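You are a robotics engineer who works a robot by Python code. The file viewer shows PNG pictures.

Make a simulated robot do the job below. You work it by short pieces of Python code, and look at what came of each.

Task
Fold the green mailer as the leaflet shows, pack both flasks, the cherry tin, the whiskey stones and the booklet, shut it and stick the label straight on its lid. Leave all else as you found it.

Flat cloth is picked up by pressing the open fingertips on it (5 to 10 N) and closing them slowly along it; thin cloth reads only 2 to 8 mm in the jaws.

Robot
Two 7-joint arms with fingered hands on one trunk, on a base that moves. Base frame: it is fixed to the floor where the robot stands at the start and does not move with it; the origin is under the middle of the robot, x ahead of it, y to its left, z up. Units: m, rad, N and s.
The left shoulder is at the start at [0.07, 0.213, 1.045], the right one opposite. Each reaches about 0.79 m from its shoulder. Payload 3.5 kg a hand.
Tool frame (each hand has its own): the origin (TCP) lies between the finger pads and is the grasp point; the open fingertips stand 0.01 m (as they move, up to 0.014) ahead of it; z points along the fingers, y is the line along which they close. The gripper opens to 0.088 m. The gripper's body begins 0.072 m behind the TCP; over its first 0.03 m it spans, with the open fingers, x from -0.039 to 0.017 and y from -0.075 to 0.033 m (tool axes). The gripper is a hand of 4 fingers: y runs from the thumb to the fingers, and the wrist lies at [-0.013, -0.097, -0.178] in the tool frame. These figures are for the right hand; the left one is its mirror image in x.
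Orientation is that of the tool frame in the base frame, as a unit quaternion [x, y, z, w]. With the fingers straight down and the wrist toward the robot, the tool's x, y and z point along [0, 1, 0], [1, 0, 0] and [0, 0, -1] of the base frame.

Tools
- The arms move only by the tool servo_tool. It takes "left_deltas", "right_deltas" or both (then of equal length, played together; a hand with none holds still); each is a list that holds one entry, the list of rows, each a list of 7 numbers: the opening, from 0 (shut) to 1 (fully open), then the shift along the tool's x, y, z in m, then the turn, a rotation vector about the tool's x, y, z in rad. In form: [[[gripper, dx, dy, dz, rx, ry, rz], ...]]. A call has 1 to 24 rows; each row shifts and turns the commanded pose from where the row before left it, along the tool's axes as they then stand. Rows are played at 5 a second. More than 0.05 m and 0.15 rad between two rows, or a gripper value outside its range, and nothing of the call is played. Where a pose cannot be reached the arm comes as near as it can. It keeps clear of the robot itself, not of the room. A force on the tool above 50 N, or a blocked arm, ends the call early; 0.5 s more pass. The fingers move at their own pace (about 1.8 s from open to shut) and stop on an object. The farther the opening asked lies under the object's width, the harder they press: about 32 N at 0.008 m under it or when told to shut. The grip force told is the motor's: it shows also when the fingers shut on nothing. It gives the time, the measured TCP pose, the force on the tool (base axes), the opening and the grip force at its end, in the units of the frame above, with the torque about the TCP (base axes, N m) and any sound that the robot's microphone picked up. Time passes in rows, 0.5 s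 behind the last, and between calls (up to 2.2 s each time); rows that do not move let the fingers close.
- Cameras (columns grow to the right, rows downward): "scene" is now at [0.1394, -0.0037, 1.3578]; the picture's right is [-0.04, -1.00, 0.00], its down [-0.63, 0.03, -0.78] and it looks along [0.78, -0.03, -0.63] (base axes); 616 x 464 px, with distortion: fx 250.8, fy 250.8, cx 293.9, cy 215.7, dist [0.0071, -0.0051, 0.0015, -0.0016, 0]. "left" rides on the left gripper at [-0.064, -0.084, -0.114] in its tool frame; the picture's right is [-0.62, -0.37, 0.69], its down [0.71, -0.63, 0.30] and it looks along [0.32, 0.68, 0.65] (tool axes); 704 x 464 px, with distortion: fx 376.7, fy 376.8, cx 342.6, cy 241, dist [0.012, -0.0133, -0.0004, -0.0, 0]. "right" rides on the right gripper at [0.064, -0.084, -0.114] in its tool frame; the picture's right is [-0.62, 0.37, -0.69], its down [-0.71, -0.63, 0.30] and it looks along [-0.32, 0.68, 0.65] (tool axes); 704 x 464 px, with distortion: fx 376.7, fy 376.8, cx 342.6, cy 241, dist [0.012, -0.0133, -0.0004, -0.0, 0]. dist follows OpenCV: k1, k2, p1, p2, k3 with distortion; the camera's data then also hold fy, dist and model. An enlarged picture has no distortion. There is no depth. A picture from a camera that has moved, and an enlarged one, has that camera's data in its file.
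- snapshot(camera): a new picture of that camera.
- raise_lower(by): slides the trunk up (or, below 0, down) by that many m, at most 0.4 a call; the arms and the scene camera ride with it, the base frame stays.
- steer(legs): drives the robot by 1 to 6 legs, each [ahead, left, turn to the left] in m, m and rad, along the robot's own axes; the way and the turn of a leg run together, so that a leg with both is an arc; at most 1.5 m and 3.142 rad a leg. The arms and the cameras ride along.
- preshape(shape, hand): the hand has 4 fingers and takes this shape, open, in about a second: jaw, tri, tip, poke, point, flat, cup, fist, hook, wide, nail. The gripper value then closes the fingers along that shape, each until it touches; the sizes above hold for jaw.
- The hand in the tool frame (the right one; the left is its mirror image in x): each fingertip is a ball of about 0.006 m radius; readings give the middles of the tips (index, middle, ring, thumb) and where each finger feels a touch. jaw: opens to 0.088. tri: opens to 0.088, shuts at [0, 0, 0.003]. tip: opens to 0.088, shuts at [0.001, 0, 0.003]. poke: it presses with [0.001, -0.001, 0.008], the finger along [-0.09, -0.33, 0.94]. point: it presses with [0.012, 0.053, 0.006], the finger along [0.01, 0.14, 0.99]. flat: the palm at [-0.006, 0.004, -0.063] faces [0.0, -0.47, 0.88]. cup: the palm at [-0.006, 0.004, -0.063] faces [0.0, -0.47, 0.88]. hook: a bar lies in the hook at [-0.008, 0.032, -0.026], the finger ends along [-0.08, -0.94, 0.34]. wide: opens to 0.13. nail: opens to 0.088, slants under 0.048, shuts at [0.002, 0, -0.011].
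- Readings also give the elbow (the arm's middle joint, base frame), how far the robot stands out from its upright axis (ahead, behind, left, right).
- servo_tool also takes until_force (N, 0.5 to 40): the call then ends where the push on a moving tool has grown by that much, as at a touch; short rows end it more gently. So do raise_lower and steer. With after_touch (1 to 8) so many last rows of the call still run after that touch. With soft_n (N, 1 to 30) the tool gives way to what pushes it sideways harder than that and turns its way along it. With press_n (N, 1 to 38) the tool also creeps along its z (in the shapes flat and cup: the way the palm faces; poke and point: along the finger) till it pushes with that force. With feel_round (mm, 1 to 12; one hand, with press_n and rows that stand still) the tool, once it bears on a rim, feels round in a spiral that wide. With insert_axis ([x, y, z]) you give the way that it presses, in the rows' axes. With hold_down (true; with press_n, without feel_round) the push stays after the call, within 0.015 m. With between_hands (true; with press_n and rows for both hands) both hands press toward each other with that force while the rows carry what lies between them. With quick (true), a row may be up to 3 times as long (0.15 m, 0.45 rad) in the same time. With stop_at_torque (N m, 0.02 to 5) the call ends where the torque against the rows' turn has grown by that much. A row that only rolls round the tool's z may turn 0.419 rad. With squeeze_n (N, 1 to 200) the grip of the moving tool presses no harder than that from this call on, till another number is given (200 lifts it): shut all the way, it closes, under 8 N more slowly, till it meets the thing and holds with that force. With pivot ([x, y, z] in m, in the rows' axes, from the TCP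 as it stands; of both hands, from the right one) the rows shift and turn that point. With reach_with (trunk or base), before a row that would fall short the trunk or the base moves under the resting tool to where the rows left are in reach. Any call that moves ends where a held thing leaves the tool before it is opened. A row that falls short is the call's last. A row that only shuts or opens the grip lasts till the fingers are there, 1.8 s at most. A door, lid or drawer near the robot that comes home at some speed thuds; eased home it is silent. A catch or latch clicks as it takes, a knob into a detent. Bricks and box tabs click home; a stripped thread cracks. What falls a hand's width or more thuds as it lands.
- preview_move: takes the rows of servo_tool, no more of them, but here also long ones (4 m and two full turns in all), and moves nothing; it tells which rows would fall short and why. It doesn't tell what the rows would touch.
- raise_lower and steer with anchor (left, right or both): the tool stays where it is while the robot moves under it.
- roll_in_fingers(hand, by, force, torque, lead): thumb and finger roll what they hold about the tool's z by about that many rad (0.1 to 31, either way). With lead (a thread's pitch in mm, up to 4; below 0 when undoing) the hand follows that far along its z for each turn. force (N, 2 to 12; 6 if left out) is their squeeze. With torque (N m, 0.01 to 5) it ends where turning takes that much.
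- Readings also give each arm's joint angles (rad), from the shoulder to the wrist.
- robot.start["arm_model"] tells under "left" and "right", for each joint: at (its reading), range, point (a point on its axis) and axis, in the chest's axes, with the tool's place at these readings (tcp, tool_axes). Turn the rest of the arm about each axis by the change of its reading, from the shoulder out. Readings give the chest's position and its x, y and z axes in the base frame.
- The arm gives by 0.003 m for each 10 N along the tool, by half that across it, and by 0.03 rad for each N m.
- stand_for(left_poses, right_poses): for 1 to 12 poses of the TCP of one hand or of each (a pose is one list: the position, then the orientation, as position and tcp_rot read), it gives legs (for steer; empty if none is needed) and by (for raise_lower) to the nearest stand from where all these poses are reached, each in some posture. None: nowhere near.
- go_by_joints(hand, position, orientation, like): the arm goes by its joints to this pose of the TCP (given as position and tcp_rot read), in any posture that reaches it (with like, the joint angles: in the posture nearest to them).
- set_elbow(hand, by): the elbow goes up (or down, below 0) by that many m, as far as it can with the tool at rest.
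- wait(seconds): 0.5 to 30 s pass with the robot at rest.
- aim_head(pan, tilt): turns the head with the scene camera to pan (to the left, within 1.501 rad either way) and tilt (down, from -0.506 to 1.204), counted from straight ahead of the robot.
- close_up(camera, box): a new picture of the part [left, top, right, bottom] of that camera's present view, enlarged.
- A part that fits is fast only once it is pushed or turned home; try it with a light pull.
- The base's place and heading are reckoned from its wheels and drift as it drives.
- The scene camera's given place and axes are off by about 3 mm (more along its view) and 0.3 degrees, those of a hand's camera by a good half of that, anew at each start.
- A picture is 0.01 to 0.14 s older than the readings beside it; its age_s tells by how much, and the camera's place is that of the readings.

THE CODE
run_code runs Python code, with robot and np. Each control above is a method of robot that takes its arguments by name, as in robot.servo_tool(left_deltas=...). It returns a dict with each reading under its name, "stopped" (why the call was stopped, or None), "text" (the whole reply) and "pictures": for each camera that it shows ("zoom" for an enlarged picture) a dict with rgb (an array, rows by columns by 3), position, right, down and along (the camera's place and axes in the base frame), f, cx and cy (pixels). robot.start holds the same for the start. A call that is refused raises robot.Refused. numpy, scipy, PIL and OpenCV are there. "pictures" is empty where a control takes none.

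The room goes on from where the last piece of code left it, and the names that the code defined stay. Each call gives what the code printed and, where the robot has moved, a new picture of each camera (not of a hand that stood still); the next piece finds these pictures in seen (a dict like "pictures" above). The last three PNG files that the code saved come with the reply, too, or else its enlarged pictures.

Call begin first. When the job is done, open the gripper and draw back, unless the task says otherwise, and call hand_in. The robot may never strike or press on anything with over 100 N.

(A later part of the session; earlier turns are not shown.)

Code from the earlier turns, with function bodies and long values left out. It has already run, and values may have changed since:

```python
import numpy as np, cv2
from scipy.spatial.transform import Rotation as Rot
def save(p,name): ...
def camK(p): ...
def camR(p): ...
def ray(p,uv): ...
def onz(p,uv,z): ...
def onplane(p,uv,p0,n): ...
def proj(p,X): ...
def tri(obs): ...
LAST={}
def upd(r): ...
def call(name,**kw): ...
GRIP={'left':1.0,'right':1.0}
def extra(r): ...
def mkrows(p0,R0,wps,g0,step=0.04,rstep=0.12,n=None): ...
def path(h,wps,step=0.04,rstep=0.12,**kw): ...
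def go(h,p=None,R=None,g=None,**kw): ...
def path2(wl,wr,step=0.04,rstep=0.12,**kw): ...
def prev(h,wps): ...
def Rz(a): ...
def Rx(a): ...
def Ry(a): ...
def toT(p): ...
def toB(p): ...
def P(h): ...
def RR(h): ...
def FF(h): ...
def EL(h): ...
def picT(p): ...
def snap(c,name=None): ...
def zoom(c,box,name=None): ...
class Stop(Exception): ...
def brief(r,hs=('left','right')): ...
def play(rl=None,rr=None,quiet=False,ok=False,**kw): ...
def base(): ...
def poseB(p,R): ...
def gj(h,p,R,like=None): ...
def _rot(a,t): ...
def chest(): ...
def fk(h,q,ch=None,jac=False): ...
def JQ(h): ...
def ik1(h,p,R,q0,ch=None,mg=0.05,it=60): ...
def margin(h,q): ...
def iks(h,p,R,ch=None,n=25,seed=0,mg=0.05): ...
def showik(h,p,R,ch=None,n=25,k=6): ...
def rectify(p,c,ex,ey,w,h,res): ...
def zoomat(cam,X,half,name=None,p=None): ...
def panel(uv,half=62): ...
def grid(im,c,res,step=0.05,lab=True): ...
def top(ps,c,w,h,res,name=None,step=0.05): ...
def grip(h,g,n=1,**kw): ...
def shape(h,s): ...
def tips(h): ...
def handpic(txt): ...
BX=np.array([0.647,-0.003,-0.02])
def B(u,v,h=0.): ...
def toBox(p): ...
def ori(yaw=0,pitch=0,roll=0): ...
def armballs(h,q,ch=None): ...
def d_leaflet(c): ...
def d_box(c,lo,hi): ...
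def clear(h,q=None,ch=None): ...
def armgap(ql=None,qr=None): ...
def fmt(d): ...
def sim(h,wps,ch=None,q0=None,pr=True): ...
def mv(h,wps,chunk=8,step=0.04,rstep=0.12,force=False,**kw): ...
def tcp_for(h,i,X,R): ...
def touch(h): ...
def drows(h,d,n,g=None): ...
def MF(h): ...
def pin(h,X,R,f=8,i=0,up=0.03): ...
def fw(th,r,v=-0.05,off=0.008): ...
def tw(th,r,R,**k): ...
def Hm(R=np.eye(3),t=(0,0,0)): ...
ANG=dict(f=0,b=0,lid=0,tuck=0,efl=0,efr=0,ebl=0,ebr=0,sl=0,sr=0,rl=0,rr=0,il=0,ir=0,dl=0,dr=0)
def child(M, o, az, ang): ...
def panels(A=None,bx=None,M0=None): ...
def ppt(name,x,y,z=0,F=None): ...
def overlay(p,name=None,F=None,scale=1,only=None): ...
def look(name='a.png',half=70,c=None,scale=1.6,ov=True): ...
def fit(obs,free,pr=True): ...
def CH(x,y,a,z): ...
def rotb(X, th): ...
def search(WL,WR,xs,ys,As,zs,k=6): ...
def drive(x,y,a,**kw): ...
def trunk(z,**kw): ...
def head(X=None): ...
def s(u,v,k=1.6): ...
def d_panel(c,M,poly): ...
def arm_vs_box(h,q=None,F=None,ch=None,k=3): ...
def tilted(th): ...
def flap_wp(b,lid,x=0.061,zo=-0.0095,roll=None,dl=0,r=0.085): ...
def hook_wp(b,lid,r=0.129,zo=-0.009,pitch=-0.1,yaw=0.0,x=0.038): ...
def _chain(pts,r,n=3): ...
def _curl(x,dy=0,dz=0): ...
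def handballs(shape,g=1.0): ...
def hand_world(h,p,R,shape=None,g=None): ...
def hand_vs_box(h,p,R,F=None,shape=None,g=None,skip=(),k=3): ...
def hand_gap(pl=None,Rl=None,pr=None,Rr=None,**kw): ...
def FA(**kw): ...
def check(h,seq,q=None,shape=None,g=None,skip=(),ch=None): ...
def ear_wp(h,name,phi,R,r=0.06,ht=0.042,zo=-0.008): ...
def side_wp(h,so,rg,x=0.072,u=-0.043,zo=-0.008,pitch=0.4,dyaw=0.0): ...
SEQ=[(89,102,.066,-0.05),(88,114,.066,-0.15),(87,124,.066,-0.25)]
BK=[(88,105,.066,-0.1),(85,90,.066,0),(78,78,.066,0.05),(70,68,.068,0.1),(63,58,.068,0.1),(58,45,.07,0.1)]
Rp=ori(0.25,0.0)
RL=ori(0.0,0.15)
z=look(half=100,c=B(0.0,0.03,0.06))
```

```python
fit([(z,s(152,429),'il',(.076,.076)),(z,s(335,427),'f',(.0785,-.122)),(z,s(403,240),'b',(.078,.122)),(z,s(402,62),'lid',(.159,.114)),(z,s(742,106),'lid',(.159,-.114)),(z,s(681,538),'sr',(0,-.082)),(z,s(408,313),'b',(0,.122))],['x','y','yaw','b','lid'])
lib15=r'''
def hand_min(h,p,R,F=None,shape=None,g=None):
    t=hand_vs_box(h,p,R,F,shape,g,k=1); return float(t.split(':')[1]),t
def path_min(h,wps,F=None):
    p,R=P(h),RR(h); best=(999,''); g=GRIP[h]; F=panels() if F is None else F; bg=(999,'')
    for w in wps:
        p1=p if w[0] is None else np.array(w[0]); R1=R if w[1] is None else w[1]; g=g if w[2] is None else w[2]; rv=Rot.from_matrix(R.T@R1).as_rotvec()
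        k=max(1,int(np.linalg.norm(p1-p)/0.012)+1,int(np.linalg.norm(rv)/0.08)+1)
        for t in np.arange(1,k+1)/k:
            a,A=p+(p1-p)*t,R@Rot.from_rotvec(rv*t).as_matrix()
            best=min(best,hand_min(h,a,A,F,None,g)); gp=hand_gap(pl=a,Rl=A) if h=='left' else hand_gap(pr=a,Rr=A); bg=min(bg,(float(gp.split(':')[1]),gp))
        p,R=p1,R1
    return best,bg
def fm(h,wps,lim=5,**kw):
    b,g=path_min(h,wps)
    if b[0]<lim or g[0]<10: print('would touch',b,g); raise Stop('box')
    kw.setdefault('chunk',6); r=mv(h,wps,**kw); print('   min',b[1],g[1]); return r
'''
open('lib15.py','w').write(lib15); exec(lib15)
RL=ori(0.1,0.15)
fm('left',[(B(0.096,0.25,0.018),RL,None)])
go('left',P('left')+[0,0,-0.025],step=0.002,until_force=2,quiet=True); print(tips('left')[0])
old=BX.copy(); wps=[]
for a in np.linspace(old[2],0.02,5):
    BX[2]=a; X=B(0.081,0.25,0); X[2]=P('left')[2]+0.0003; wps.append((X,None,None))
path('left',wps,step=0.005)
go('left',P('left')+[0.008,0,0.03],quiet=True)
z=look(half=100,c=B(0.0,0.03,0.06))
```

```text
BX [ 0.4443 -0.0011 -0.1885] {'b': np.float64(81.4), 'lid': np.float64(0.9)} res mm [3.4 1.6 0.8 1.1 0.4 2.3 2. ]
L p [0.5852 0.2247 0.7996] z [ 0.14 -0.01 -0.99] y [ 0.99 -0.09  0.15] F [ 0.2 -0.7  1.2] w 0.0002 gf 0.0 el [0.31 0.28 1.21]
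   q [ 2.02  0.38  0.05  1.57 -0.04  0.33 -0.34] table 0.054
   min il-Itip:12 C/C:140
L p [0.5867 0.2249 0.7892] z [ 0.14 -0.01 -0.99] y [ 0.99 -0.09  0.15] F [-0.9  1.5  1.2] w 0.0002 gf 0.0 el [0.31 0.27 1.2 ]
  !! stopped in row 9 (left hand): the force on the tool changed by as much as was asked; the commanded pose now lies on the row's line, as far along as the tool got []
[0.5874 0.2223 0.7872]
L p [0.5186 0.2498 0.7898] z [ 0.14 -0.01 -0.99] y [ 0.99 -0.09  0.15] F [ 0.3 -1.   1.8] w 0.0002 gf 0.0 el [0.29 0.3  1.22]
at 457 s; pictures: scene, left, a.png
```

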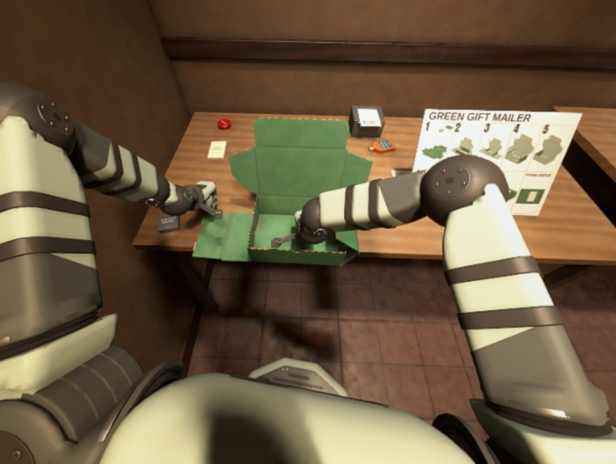

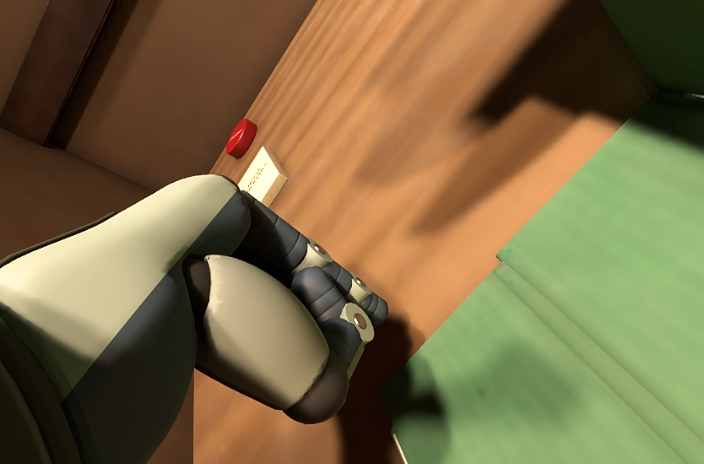

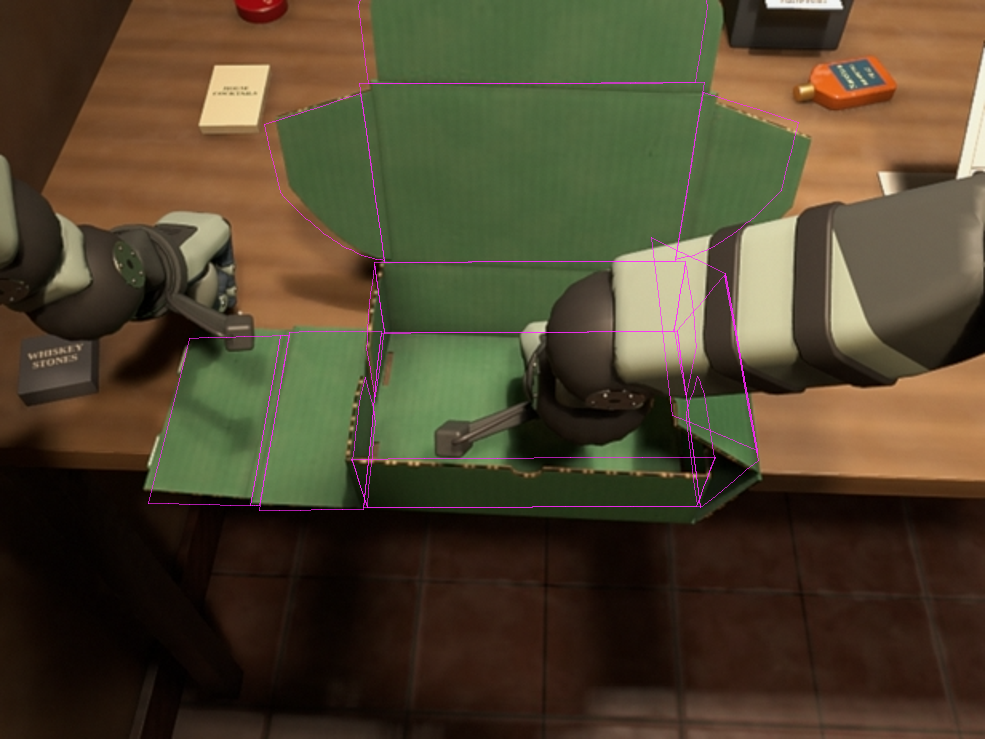

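```python
fit([(z,s(145,489),'il',(.076,.076)),(z,s(348,459),'f',(.0785,-.122)),(z,s(381,262),'b',(.078,.122)),(z,s(371,82),'lid',(.159,.114)),(z,s(716,93),'lid',(.159,-.114)),(z,s(695,522),'sr',(0,-.082)),(z,s(294,328),'sl',(.077,-.082)),(z,s(257,504),'sl',(.077,.082)),(z,s(712,475),'f',(.0785,.122))],['x','y','yaw','b','lid','f'])
grip('right',0.0,n=6,press_n=20,hold_down=True)
fm('left',[(B(0.03,0.27,0.10),ori(-0.5,0.1),None)])
shape('left','nail'); grip('left',0.5,quiet=True)
SEQ=[(0,0,.095,.45),(0,0,.072,.45),(15,12,.072,.4),(30,14,.070,.4),(50,14,.066,.3),(70,14,.066,.2),(90,16,.066,.1),(90,40,.066,.1),(90,65,.066,.05),(90,90,.066,0),(88,114,.066,-0.15)]
q=check('left',[((a,b),)+side_wp('left',a,b,x,pitch=p,u=-0.062,dyaw=0.25) for a,b,x,p in SEQ],skip=('Ttip',))
```

```text
BX [ 0.4392 -0.0013 -0.0332] {'b': np.float64(82.0), 'lid': np.float64(0.6), 'f': np.float64(87.4)} res mm [2.1 1.5 0.  1.5 0.5 1.5 2.2 1.6 0.6]
R p [ 0.4437 -0.0114  0.7911] z [ 0.01  0.   -1.  ] y [0.99 0.11 0.01] F [-0.5 -1.8 21.3] w 0.0 gf 12.1 el [ 0.26 -0.2   1.18]
L p [0.478  0.2659 0.8836] z [ 0.09 -0.04 -1.  ] y [ 0.85 -0.51  0.1 ] F [ 0.4 -0.1 -0.4] w 0.0002 gf 0.1 el [0.23 0.34 1.3 ]
   q [ 2.48  0.54 -0.34  1.93 -0.44  0.03 -0.95] 
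   min il-Itip:37 C/C:132
(0, 0) e0 mg0.46 el [0.23 0.43 1.12] wall -0.003 | il-Itip:8 rl-I6:37 sl-I6:43 | I3/C:198
(0, 0) e0 mg0.48 el [0.24 0.42 1.13] wall 0.017 | il-T8:1 rl-I8:19 sl-I8:25 | I3/C:178
(15, 12) e0 mg0.57 el [0.23 0.42 1.19] wall 0.030 | il-T8:3 rl-Itip:42 sl-Itip:47 | I3/C:153
(30, 14) e0 mg0.59 el [0.23 0.4  1.23] wall 0.045 | il-T8:4 rl-Itip:57 sl-Itip:62 | I4/C:131
(50, 14) e0 mg0.53 el [0.23 0.37 1.28]  | il-T8:5 rl-T8:62 efl-Itip:66 | I6/C:94
(70, 14) e0 mg0.46 el [0.23 0.32 1.31]  | il-T8:5 rl-T8:61 sl-T8:68 | I6/C:58
(90, 16) e0 mg0.43 el [0.23 0.27 1.33]  | il-T8:6 rl-T8:59 sl-T8:66 | I8/C:30
(90, 40) e0 mg0.44 el [0.24 0.25 1.32]  | il-T8:5 rl-T6:55 f-T8:57 | I3/W1:11
(90, 65) e0 mg0.47 el [0.26 0.22 1.31]  | il-T8:4 f-T8:38 rl-T6:48 | I4/W0:-15
(90, 90) e0 mg0.49 el [0.27 0.2  1.3 ]  | il-T8:2 f-T8:16 rl-T6:43 | I2/W0:-24
(88, 114) e0 mg0.39 el [0.28 0.17 1.28]  | il-T8:1 f-T5:10 efl-T6:41 | P00/W0:-10
at 463 s; pictures: scene, left
```

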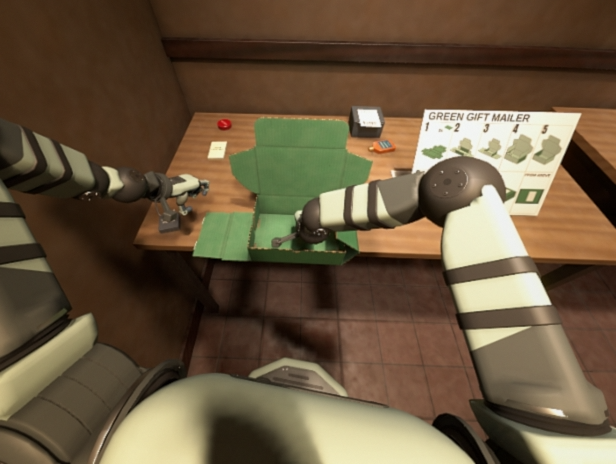

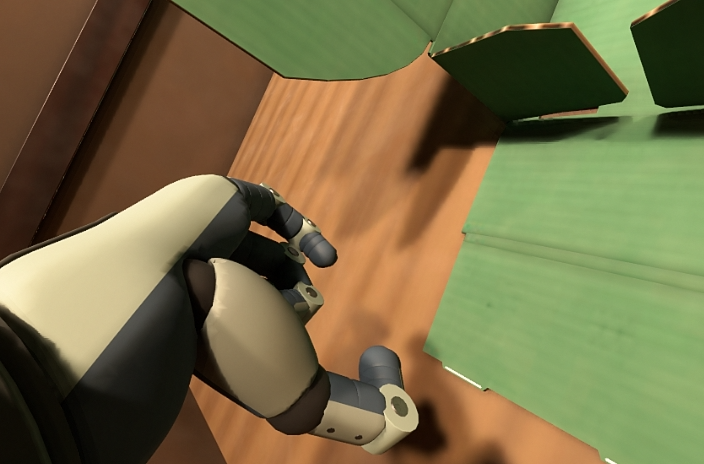

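```python
def lw(a,b,x,p,dy,u=-0.062,**k): return side_wp('left',a,b,x,pitch=p,u=u,dyaw=dy,**k)
SEQ=[(0,0,.092,.45,.85,-0.085),(0,0,.069,.45,.85,-0.068),(15,12,.069,.4,.8,-0.068),(30,14,.068,.4,.7,-0.066),(50,14,.066,.3,.55,-0.06),(70,14,.066,.2,.4,-0.05),(90,16,.066,.1,.3,-0.04),(90,26,.066,.1,.25,-0.035)]
q=check('left',[((t[0],t[1]),)+lw(*t) for t in SEQ],skip=('Ttip',))
```

```text
(0, 0) e0 mg0.52 el [0.2  0.46 1.15] wall -0.005 | il-Itip:8 rl-I6:50 sl-I6:57 | I3/C:212
(0, 0) e0 mg0.57 el [0.21 0.45 1.15] wall 0.003 | il-T5:1 rl-I8:31 sl-I7:37 | I3/C:196
(15, 12) e0 mg0.49 el [0.2  0.44 1.21] wall 0.011 | il-T8:2 rl-Itip:46 sl-Itip:52 | I3/C:173
(30, 14) e0 mg0.43 el [0.2  0.42 1.24] wall 0.028 | il-T8:3 rl-Itip:57 sl-Itip:62 | I3/C:148
(50, 14) e0 mg0.40 el [0.21 0.38 1.29] wall 0.072 | il-T8:4 rl-T8:61 sl-T8:68 | I6/C:109
(70, 14) e0 mg0.44 el [0.22 0.33 1.31]  | il-T8:5 rl-T8:60 sl-T8:67 | I6/C:74
(90, 16) e0 mg0.49 el [0.24 0.28 1.32]  | il-T8:6 rl-T8:59 sl-T8:66 | I6/W0:49
(90, 26) e0 mg0.53 el [0.25 0.27 1.31]  | il-T8:5 rl-T8:58 sl-T8:65 | I6/W0:37
at 463 s; pictures: none, as the robot has not moved
```

```python
w0=lw(*SEQ[0])[0]
o=iks('left',w0[0],w0[1],n=40)
for q,mg,el in o: print(q.round(2),'%.2f'%mg,el.round(2),fmt(clear('left',q)))
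print(JQ('left'),chest()[0])
ch=CH(-0.07,-0.05,-0.15,1.12)
check('left',[((t[0],t[1]),)+lw(*t) for t in SEQ[:3]],skip=('Ttip',),ch=ch)
print(ik1('right',P('right'),RR('right'),JQ('right'),ch))
```

```text
[ 2.17  1.31 -0.19  1.9  -0.65 -0.15 -1.83] 0.61 [0.15 0.48 1.14] wall -0.032 table 0.029
[ 0.52  1.59  1.73  1.93 -0.28 -0.21 -1.98] 0.59 [0.09 0.5  1.1 ] wall -0.049 table 0.029
[ 1.16  1.59  1.11  1.93 -0.27 -0.21 -1.99] 0.59 [0.09 0.5  1.1 ] wall -0.049 table 0.029
[ 1.86  1.62  0.44  1.93 -0.22 -0.21 -2.01] 0.59 [0.08 0.5  1.09] wall -0.049 table 0.029
[ 2.33  1.84  0.21  1.93  0.11 -0.22 -2.14] 0.58 [0.04 0.5  1.05] wall -0.046 table 0.029
[ 2.03  1.1  -0.27  1.88 -0.94 -0.07 -1.72] 0.52 [0.2  0.46 1.15] wall -0.005 table 0.029
[ 0.21  1.59  2.05  1.93 -0.29 -0.21 -1.98] 0.52 [0.09 0.5  1.1 ] wall -0.048 table 0.029
[ 2.64  1.52 -0.42  1.92 -0.34 -0.2  -1.96] 0.33 [0.1  0.5  1.11] wall -0.047 table 0.029
[ 1.9   0.91 -0.38  1.84 -1.21  0.03 -1.63] 0.25 [0.24 0.42 1.15] wall 0.024 table 0.029
[-0.22  1.6   2.46  1.92 -0.31 -0.2  -1.97] 0.10 [0.1 0.5 1.1] wall -0.048 table 0.029
[-0.21  0.51 -2.47  1.82  1.31  0.08 -2.6 ] 0.10 [0.03 0.37 0.87] wall 0.022 table 0.029
[ 2.473  0.541 -0.342  1.927 -0.447  0.026 -0.953] [-0.0655  0.0102  1.1184]
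(0, 0) e0 mg0.54 el [0.17 0.41 1.14] wall 0.038 | il-Itip:8 rl-I6:50 sl-I6:57 | I3/C:212
(0, 0) e0 mg0.60 el [0.18 0.41 1.14] wall 0.043 | il-T5:1 rl-I8:31 sl-I7:37 | I3/C:196
(15, 12) e0 mg0.56 el [0.18 0.4  1.2 ] wall 0.056 | il-T8:2 rl-Itip:46 sl-Itip:52 | I3/C:173
(array([ 1.8044, -0.2941,  0.8729,  1.4088,  0.7867,  0.3143, -0.0764]), np.float64(0.00017999216818303913))
at 463 s; pictures: none, as the robot has not moved
```

```python
SEQ=[(0,0,.060,.4,1.45,-0.092),(0,0,.060,.4,1.45,-0.069),(15,12,.060,.35,1.3,-0.069),(30,14,.062,.3,1.1,-0.068),(50,14,.064,.25,.8,-0.064),(70,14,.066,.2,.5,-0.055),(90,16,.066,.1,.3,-0.04),(90,26,.066,.1,.25,-0.035)]
q=check('left',[((t[0],t[1]),)+lw(*t) for t in SEQ],skip=('Ttip',))
w0=lw(*SEQ[0],zo=-0.01)[0]
print(prev('left',[(w0[0]+[0,0,0.07],w0[1],None),w0]+[lw(*t)[0] for t in SEQ[1:]]))
```

```text
(0, 0) e0 mg0.31 el [0.21 0.45 1.12] wall -0.002 | il-Itip:5 rl-I8:48 sl-I8:55 | C/C:173
(0, 0) e0 mg0.37 el [0.22 0.44 1.13] wall 0.008 | il-T8:0 rl-I8:48 sl-I8:55 | C/C:163
(15, 12) e0 mg0.26 el [0.19 0.45 1.2 ] wall 0.004 | il-T8:1 rl-Itip:51 sl-Itip:57 | C/C:163
(30, 14) e0 mg0.24 el [0.19 0.42 1.25] wall 0.028 | il-T4:1 rl-Itip:52 sl-Itip:58 | I1/C:164
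(50, 14) e0 mg0.28 el [0.2  0.39 1.29] wall 0.063 | il-R6:4 rl-T8:59 sl-Itip:65 | I5/C:121
(70, 14) e0 mg0.37 el [0.21 0.35 1.31]  | il-T8:5 rl-T8:60 sl-T8:67 | I6/C:76
(90, 16) e0 mg0.49 el [0.24 0.3  1.32]  | il-T8:6 rl-T8:59 sl-T8:66 | I6/W0:49
(90, 26) e0 mg0.53 el [0.25 0.29 1.31]  | il-T8:5 rl-T8:58 sl-T8:65 | I6/W0:37
every row is in reach
left fingertips at the last pose, as now bent (base frame): [[0.767, -0.202, 0.932], [0.773, -0.168, 0.957], [0.787, -0.163, 0.963], [0.764, -0.145, 0.926]]
at 463 s; pictures: scene
```

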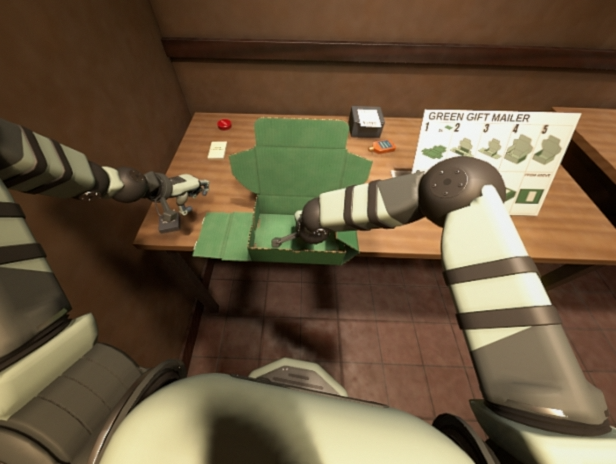

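```python
SEQ=[(0,0,.092,.45,.6,-0.078),(0,0,.070,.45,.6,-0.066),(15,12,.070,.4,.6,-0.066),(30,14,.068,.4,.55,-0.064),(50,14,.066,.3,.5,-0.06),(70,14,.066,.2,.4,-0.05),(90,16,.066,.1,.3,-0.04),(90,26,.066,.1,.25,-0.035)]
for b in [(-0.07,-0.05,0.0,1.12),(-0.1,-0.04,0.0,1.12),(-0.1,-0.05,0.05,1.12),(-0.1,-0.04,0.0,1.18)]:
    ch=CH(*b); print(b, ik1('right',P('right'),RR('right'),JQ('right'),ch)[0].round(2))
    check('left',[((t[0],t[1]),)+lw(*t) for t in SEQ[:3]],skip=('Ttip',),ch=ch)
```

```text
(-0.07, -0.05, 0.0, 1.12) [ 1.84 -0.13  0.84  1.58  0.82  0.39  0.04]
(0, 0) e0 mg0.48 el [0.17 0.4  1.13] wall 0.020 | il-Itip:8 rl-I6:42 sl-I6:48 | I3/C:203
(0, 0) e0 mg0.50 el [0.18 0.39 1.13] wall 0.039 | il-T5:1 rl-I8:24 sl-I7:30 | I3/C:186
(15, 12) e0 mg0.62 el [0.18 0.39 1.19] wall 0.052 | il-T8:2 rl-Itip:44 sl-Itip:49 | I3/C:164
(-0.1, -0.04, 0.0, 1.12) [ 1.82 -0.11  0.81  1.48  0.76  0.33 -0.06]
(0, 0) e0 mg0.47 el [0.16 0.4  1.12] wall 0.018 | il-Itip:8 rl-I6:42 sl-I6:48 | I3/C:203
(0, 0) e0 mg0.50 el [0.17 0.39 1.12] wall 0.037 | il-T5:1 rl-I8:24 sl-I7:30 | I3/C:186
(15, 12) e0 mg0.61 el [0.16 0.39 1.18] wall 0.050 | il-T8:2 rl-Itip:44 sl-Itip:49 | I3/C:164
(-0.1, -0.05, 0.05, 1.12) [ 1.83 -0.08  0.8   1.51  0.78  0.35 -0.02]
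(0, 0) e0 mg0.46 el [0.15 0.39 1.11] wall 0.019 | il-Itip:8 rl-I6:42 sl-I6:48 | I3/C:203
(0, 0) e0 mg0.49 el [0.16 0.38 1.11] wall 0.039 | il-T5:1 rl-I8:24 sl-I7:30 | I3/C:186
(15, 12) e0 mg0.59 el [0.16 0.38 1.17] wall 0.051 | il-T8:2 rl-Itip:44 sl-Itip:49 | I3/C:164
(-0.1, -0.04, 0.0, 1.18) [ 1.67 -0.15  0.73  1.35  0.67  0.39 -0.1 ]
(0, 0) e0 mg0.40 el [0.16 0.39 1.11] wall 0.018 | il-Itip:8 rl-I6:42 sl-I6:48 | I3/C:203
(0, 0) e0 mg0.43 el [0.17 0.38 1.11] wall 0.037 | il-T5:1 rl-I8:24 sl-I7:30 | I3/C:186
(15, 12) e0 mg0.54 el [0.18 0.38 1.19] wall 0.049 | il-T8:2 rl-Itip:44 sl-Itip:49 | I3/C:164
at 463 s; pictures: none, as the robot has not moved
```

```python
drive(-0.08,-0.05,0.0,anchor='both'); head(); brief(LAST)
grip('right',0.0,n=5,press_n=20,hold_down=True)
z=look(half=100,c=B(0.0,0.03,0.06))
```

```text
base [-0.0793 -0.05    0.001 ] None []
L p [0.4802 0.2671 0.8834] z [ 0.08 -0.05 -1.  ] y [ 0.86 -0.51  0.1 ] F [ 0.4 -0.1 -0.1] w 0.0442 gf 0.1 el [0.2  0.31 1.27]
R p [ 0.4442 -0.0126  0.7913] z [ 0.01  0.01 -1.  ] y [0.99 0.11 0.01] F [-2.   0.5 19.7] w 0.0 gf 12.3 el [ 0.28 -0.21  1.18]
R p [ 0.4441 -0.0126  0.7913] z [ 0.01  0.   -1.  ] y [0.99 0.11 0.01] F [-0.5 -0.6 19.1] w 0.0 gf 11.6 el [ 0.27 -0.2   1.18]
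at 469 s; pictures: scene, a.png
```

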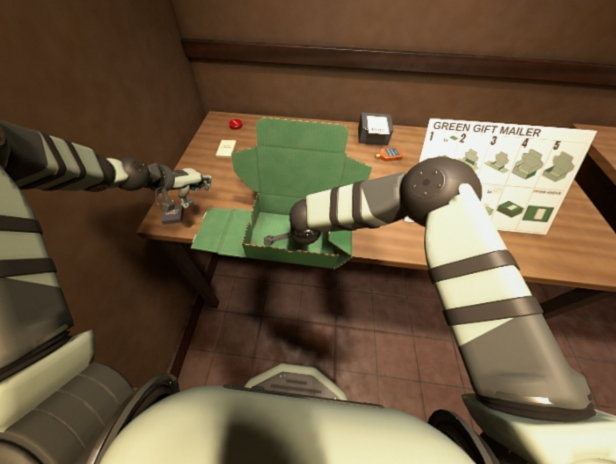

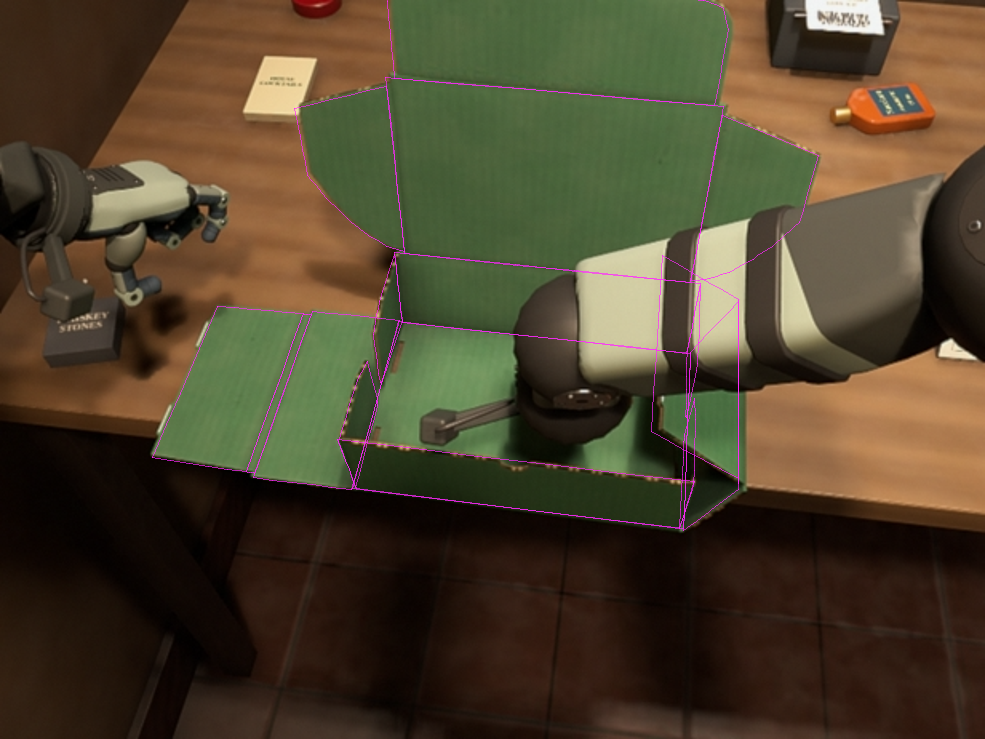

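```python
SEQ=[(0,0,.088,.45,.8,-0.083),(0,0,.069,.45,.8,-0.068),(6,6,.069,.45,.8,-0.068),(15,12,.069,.4,.8,-0.068),(30,14,.068,.4,.7,-0.066),(40,14,.067,.35,.6,-0.063),(50,14,.066,.3,.55,-0.06),(60,14,.066,.25,.5,-0.055),(70,14,.066,.2,.4,-0.05),(80,14,.066,.15,.35,-0.045),(90,16,.066,.1,.3,-0.04),(90,28,.066,.1,.25,-0.035)]
w0=lw(*SEQ[0],zo=-0.010)[0]
fm('left',[(w0[0]+[0,0,0.08],w0[1],None),w0],chunk=2,lim=3)
path('left',[lw(*SEQ[1],zo=-0.010)[0]],step=0.006,quiet=True); print(touch('left'))
for grp in [SEQ[2:4],SEQ[4:6],SEQ[6:9],SEQ[9:]]:
    path('left',[lw(*t)[0] for t in grp],step=0.008,quiet=True); r=call('wait',seconds=0.5); print(grp[-1],MF('left').round(1),touch('left'),MF('right').round(1),fmt(clear('left')))
    ANG.update(sl=grp[-1][0],rl=grp[-1][1]/2,il=grp[-1][1]/2)
    if touch('left') is None: break
z=look(half=70,c=B(0.0,0.08,0.08))
```

```text
L p [0.3894 0.2774 0.7729] z [ 0.3  -0.31 -0.9 ] y [ 0.62 -0.65  0.43] F [ 0.9 -0.1  0. ] w 0.0442 gf 0.0 el [0.17 0.4  1.14]
   q [ 1.84  0.94 -0.09  1.57 -0.99 -0.23 -1.52] wall 0.037 table 0.028
   min il-Itip:6 I3/C:194
None
(15, 12, 0.069, 0.4, 0.8, -0.068) [ 0.  -0.2 -0.9] [None, None, None, [-0.0006, -0.0256, -0.0157]] [-1.  -0.6 20. ] wall 0.064
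(40, 14, 0.067, 0.35, 0.6, -0.063) [-0.   0.6 -0.4] [None, None, None, [-0.0032, -0.0245, -0.0129]] [-1.  -0.6 19.5] 
(70, 14, 0.066, 0.2, 0.4, -0.05) [-0.2  0.7 -0.7] [None, None, None, [-0.0012, -0.0236, -0.0109]] [-0.8 -0.5 19.5] 
(90, 28, 0.066, 0.1, 0.25, -0.035) [0.2 0.9 1. ] [None, None, None, [-0.0054, -0.0255, -0.0055]] [-0.7 -0.2 19.5]
at 484 s; pictures: scene, left, a.png
```

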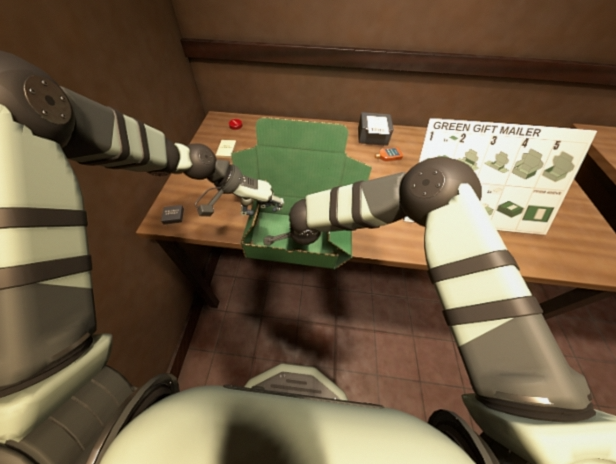

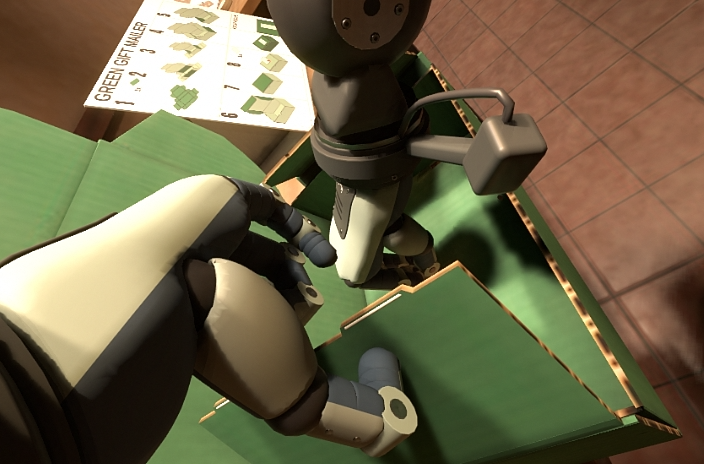

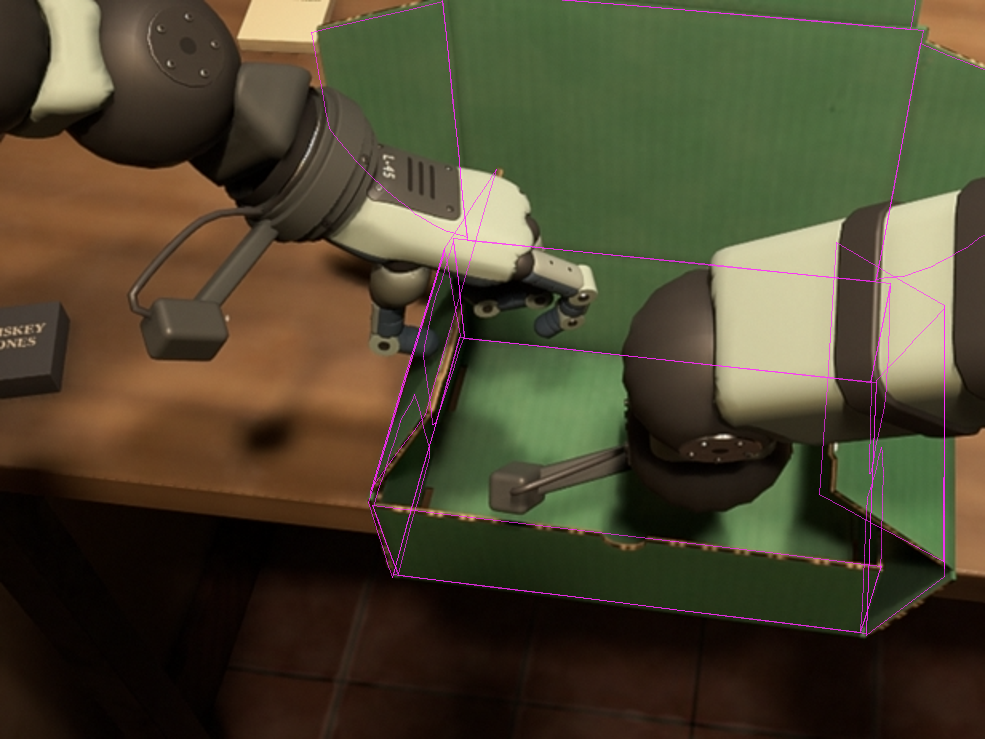

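```python
path('left',[lw(*t)[0] for t in [(85,12,.066,.1,.25,-0.035),(75,5,.066,.1,.25,-0.035),(66,0,.066,.1,.25,-0.035),(60,0,.066,.1,.25,-0.035)]],step=0.008,quiet=True); print(touch('left'))
ANG.update(sl=66,rl=2,il=2)
go('left',P('left')+[0,0,0.06],quiet=True)
go('right',P('right')+[0,0,0.02],quiet=True,step=0.01)
fm('right',[(B(0.0,-0.01,0.16),None,None),(B(-0.01,-0.16,0.19),ori(1.0,0.2),None)])
shape('left','jaw'); grip('left',0.0,quiet=True,squeeze_n=12)
z=look(half=90,c=B(0.0,0.0,0.08))
```

```text
None
R p [ 0.4253 -0.1617  0.9745] z [ 0.11  0.17 -0.98] y [0.56 0.81 0.2 ] F [1.3 0.  0.1] w 0.0 gf 12.4 el [ 0.17 -0.47  1.24]
   q [ 2.28  0.82  0.8   1.99  0.33 -0.16 -1.26] 
   min base-Itip:19 I3/C:93
at 499 s; pictures: scene, right, left, a.png
```

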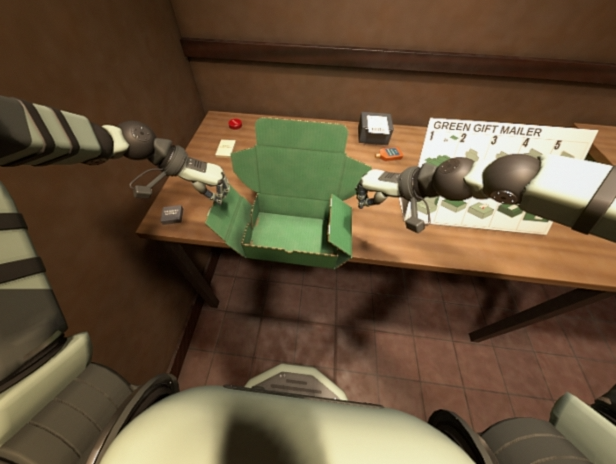

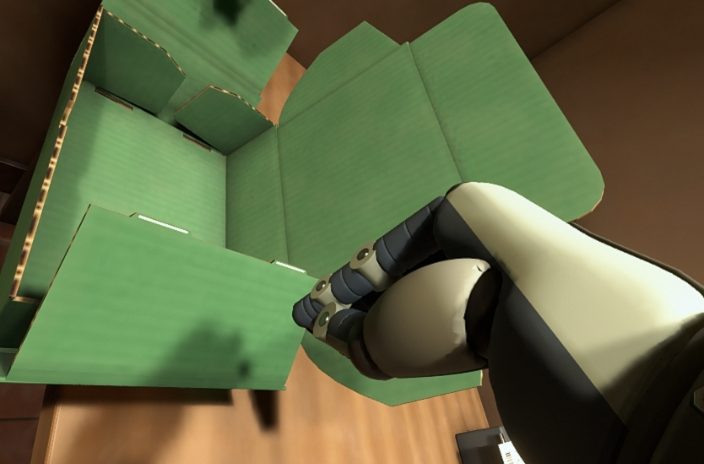

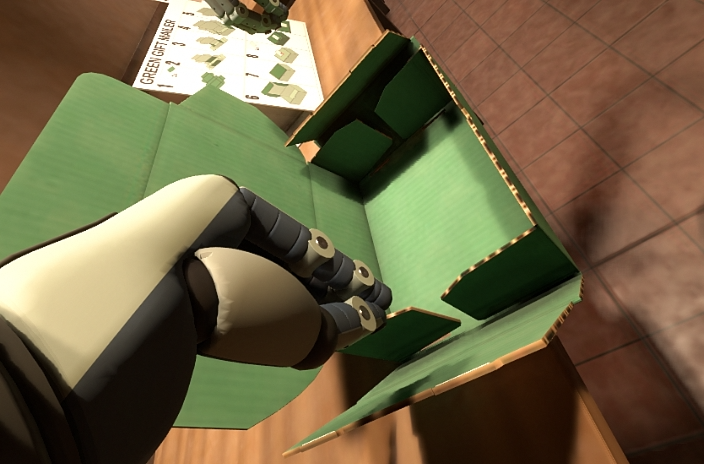

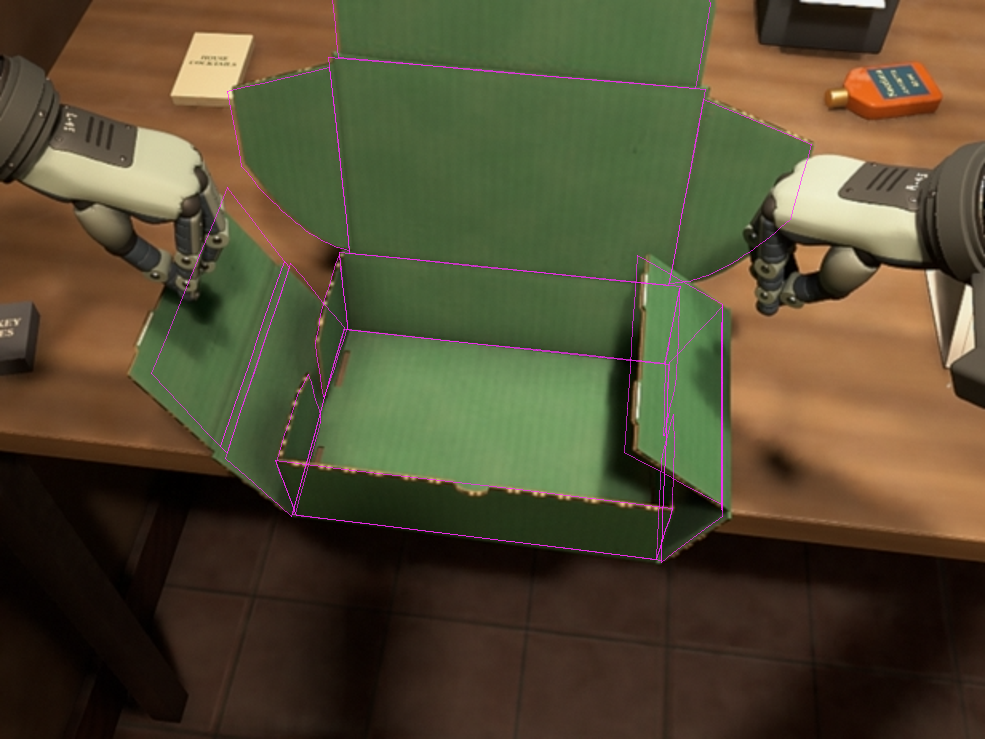

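```python
fit([(z,s(634,449),'ir',(.076,-.076)),(z,s(647,256),'ir',(.076,.076)),(z,s(730,518),'sr',(.077,-.082)),(z,s(660,561),'sr',(0,-.082)),(z,s(128,374),'il',(.076,.076)),(z,s(293,515),'sl',(0,.082)),(z,s(215,455),'sl',(.077,.082))],['x','y','yaw','sr','ir','sl','il'])
RL=ori(-0.9,0.0)
fm('left',[(B(0.0,0.16,0.19),RL,None),(B(0.0,0.06,0.17),RL,None),(B(0.005,0.06,0.04),RL,None)])
print(hand_vs_box('left',B(0.005,0.06,0.009),RL,k=5))
go('left',B(0.005,0.06,0.013),step=0.01,quiet=True); grip('left',0.0,n=6,press_n=22,hold_down=True)
lib16=r'''
def pinch_wp(h,so,rg,xt,xf,u=-0.005,zt=0.0075,zf=0.0075):
    n=h[0]; sg=1 if n=='r' else -1; F=FA(**{'s'+n:so,'r'+n:rg/2,'i'+n:rg/2})
    T=ppt('s'+n,xt,sg*u,-zt,F=F); I=ppt('i'+n,xf,sg*u,-zf,F=F); d=I-T; L=np.linalg.norm(d)
    pitch=np.arcsin(d[2]/L); R=ori(sg*np.pi/2,pitch); g=float(np.clip((L-0.012)/0.088,0,1))
    return ((T+I)/2-R@np.array([0,0,0.0025]),R,g),F,pitch
'''
open('lib16.py','w').write(lib16); exec(lib16)
PS=[(66,78,.066,.062,.016,.018),(66,78,.066,.062,.0075,.0075),(78,80,.062,.062,.0075,.0075),(89,84,.058,.060,.0075,.0075),(89,105,.056,.058,.0075,.0075),(89,125,.052,.056,.0075,.0075),(89,145,.044,.053,.0075,.0075),(89,162,.037,.051,.0075,.0075),(90,172,.033,.050,.0075,.0075),(90,180,.030,.050,.0075,.0075)]
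def pw(h,t,**k): return pinch_wp(h,t[0],t[1],t[2],t[3],zt=t[4],zf=t[5],**k)
q=JQ('right')
for t in PS:
    w,F,pt=pw('right',t); print('pitch %.0f g %.2f'%(np.degrees(pt),w[2]),end=' ')
    q=check('right',[(t[:2],w,F)],q=q,shape='jaw',g=w[2],skip=('Ttip','Itip','Mtip','Rtip'))
```

```text
BX [ 0.4411 -0.0017 -0.0387] {'sr': np.float64(65.7), 'ir': np.float64(45.5), 'sl': np.float64(59.3), 'il': np.float64(1.8)} res mm [1.6 0.6 1.1 0.7 0.2 1.3 0.8]
L p [0.4478 0.0556 0.823 ] z [ 0. -0. -1.] y [ 0.59 -0.81  0.  ] F [0.2 0.  0.4] w 0.0 gf 11.8 el [0.25 0.19 1.25]
   q [ 2.14  0.1   0.05  1.74 -0.45 -0.02 -0.92] table 0.076
   min base-Itip:30 I0/M3:166
base-Itip:-1 efl-W0:25 il-W2:29 ebl-P12:31 b-R3:36
L p [0.4498 0.0576 0.7919] z [ 0.01 -0.01 -1.  ] y [ 0.59 -0.81  0.01] F [-3.1  3.4 22.2] w 0.0 gf 12.1 el [0.27 0.19 1.22]
pitch 55 g 0.89 (66, 78) e0 mg0.67 el [ 0.21 -0.44  1.03]  | sr-T8:10 rr-T8:11 ir-I8:13 | I0/Mtip:146
pitch 51 g 0.77 (66, 78) e0 mg0.73 el [ 0.22 -0.44  1.05]  | sr-T8:1 rr-T8:2 ir-I8:3 | I0/Mtip:138
pitch 40 g 0.79 (78, 80) e0 mg0.88 el [ 0.23 -0.43  1.1 ]  | sr-T8:1 ir-I8:3 rr-T7:5 | I0/Mtip:111
pitch 29 g 0.78 (89, 84) e0 mg0.97 el [ 0.25 -0.41  1.14]  | sr-T8:1 ir-I8:2 efr-T8:6 | I0/M8:88
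pitch 15 g 0.69 (89, 105) e0 mg0.85 el [ 0.26 -0.38  1.18]  | sr-T8:-0 ir-I8:2 efr-T8:4 | I0/R6:80
pitch 3 g 0.59 (89, 125) e0 mg0.72 el [ 0.26 -0.34  1.2 ]  | sr-T8:-1 ir-I8:1 rr-T5:2 | I0/R3:79
pitch -4 g 0.44 (89, 145) e0 mg0.64 el [ 0.27 -0.32  1.21]  | sr-T8:-2 ir-I8:1 efr-T8:2 | I0/R3:83
pitch -7 g 0.29 (89, 162) e0 mg0.61 el [ 0.27 -0.31  1.21]  | sr-T8:-1 ir-I8:0 efr-T8:2 | I0/R3:94
pitch -8 g 0.19 (90, 172) e0 mg0.60 el [ 0.27 -0.31  1.21]  | sr-T8:-1 ir-I8:0 efr-T8:2 | I0/R3:101
pitch -8 g 0.12 (90, 180) e0 mg0.61 el [ 0.27 -0.31  1.21]  | sr-T8:-0 ir-I8:-0 rr-T2:3 | I0/R2:107
at 504 s; pictures: scene, left
```

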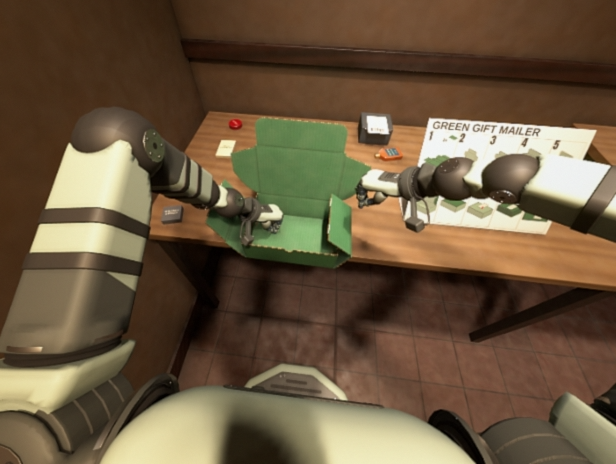

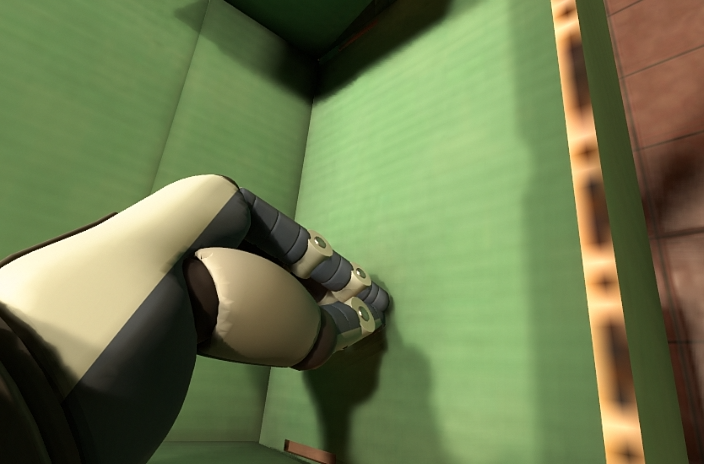

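```python
grip('right',0.9,quiet=True,squeeze_n=20)
w0=pw('right',PS[0])[0]; back=-w0[1][:,2]
fm('right',[(w0[0]+back*0.05+[0,0,0.02],w0[1],0.9),(w0[0],w0[1],0.9)],chunk=4)
def interp(a,b,n): return [tuple(np.array(a)+(np.array(b)-np.array(a))*k/n) for k in range(1,n+1)]
def runp(h,states,step=0.004,**kw):
    wps=[]; g=GRIP[h]
    for t in states:
        w=pw(h,t,**kw)[0]
        if abs(w[2]-g)>=0.036: g=w[2]
        wps.append((w[0],w[1],g))
    path(h,wps,step=step,rstep=0.05,quiet=True); r=call('wait',seconds=0.6); n=h[0]; t=states[-1]
    ANG.update({'s'+n:t[0],'r'+n:t[1]/2,'i'+n:t[1]/2}); o='left' if h=='right' else 'right'
    print(np.round(t[:2]),'F',MF(h).round(1),'w',LAST[h+'_grip_width'],'cmd',round(g*0.088,4),'gf',LAST[h+'_grip_force'],touch(h),'pin',MF(o).round(1),[e for e in extra(r) if not e.startswith('stops so')])
runp('right',[PS[1],PS[2],PS[3]]); runp('right',interp(PS[3],PS[4],2)+interp(PS[4],PS[5],2))
z=look(half=45,c=B(-0.01,-0.11,0.06)); snap('left','b.png');
```

```text
R p [ 0.4287 -0.1428  0.8764] z [ 0.03  0.82 -0.57] y [0.03 0.57 0.82] F [ 0.1 -0.8 -0.9] w 0.0798 gf 0.1 el [ 0.21 -0.44  1.04]
   q [ 1.26  0.74  1.12  1.23 -0.74 -0.99 -1.53] table 0.071
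   min sr-Ttip:9 I0/Mtip:146
[89 84] F [ 0.5 -1.   0.6] w 0.0692 cmd 0.0679 gf 0.1 [None, [-0.0072, 0.0399, 0.0103], None, [0.0002, -0.0365, 0.0047]] pin [-2.6  2.5 21.8] []
[ 89. 125.] F [-0.3 -1.7  3.1] w 0.0517 cmd 0.0519 gf 1.3 [[0.0051, 0.0285, 0.0084], None, [-0.0253, 0.0266, 0.006], [0.0001, -0.0273, 0.0033]] pin [-2.3  1.6 21.3] []
at 517 s; pictures: scene, right, a.png, b.png
```

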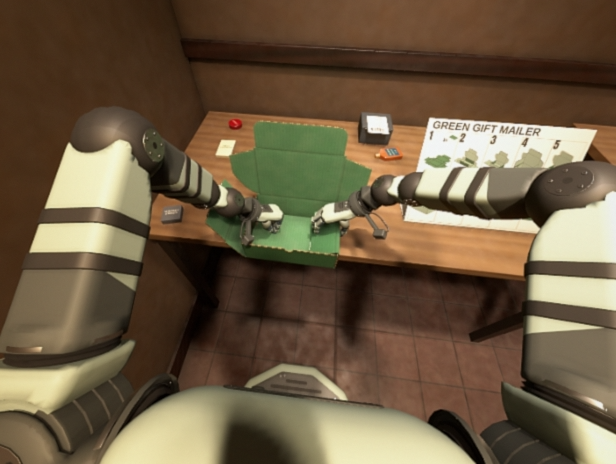

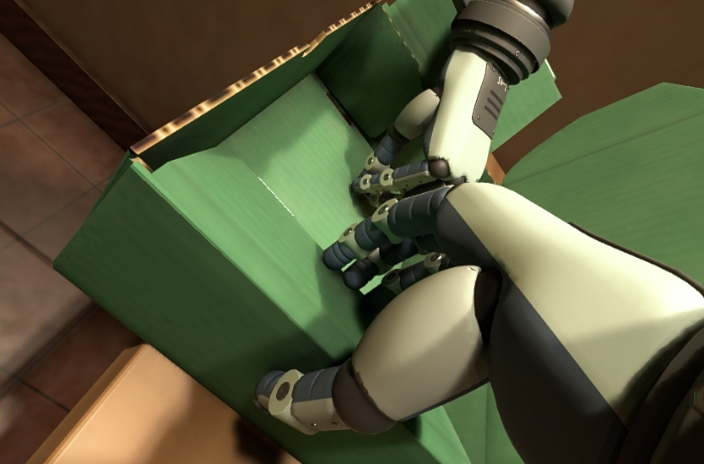

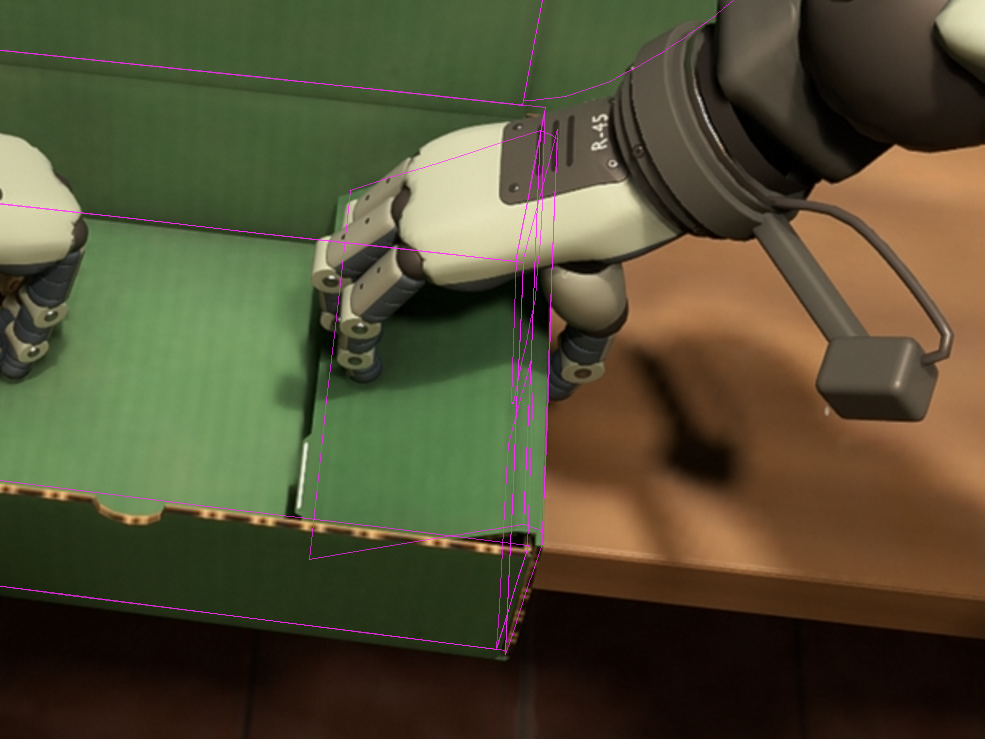

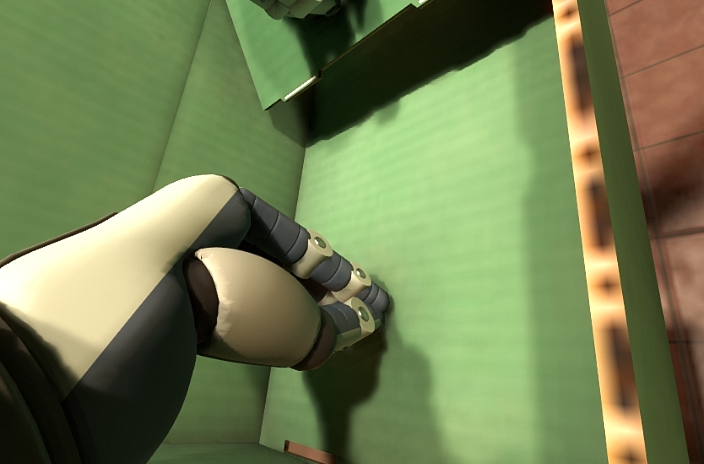

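```python
ANG['b']=87
runp('right',interp(PS[5],PS[6],3)+interp(PS[6],PS[7],3))
snap('left','b.png'); zoom('left',[200,0,500,198],'c.png')
z=look(half=45,c=B(-0.01,-0.11,0.06))
```

```text
[ 89. 162.] F [-0.1 -3.7  4.7] w 0.0245 cmd 0.0257 gf 1.3 [[0.0054, 0.0138, 0.0059], [-0.01, 0.0138, 0.0044], [-0.023, 0.0126, 0.0028], [-0.0009, -0.0152, 0.0017]] pin [-2.4  1.8 21.1] []
at 520 s; pictures: scene, right, b.png, c.png, a.png
```

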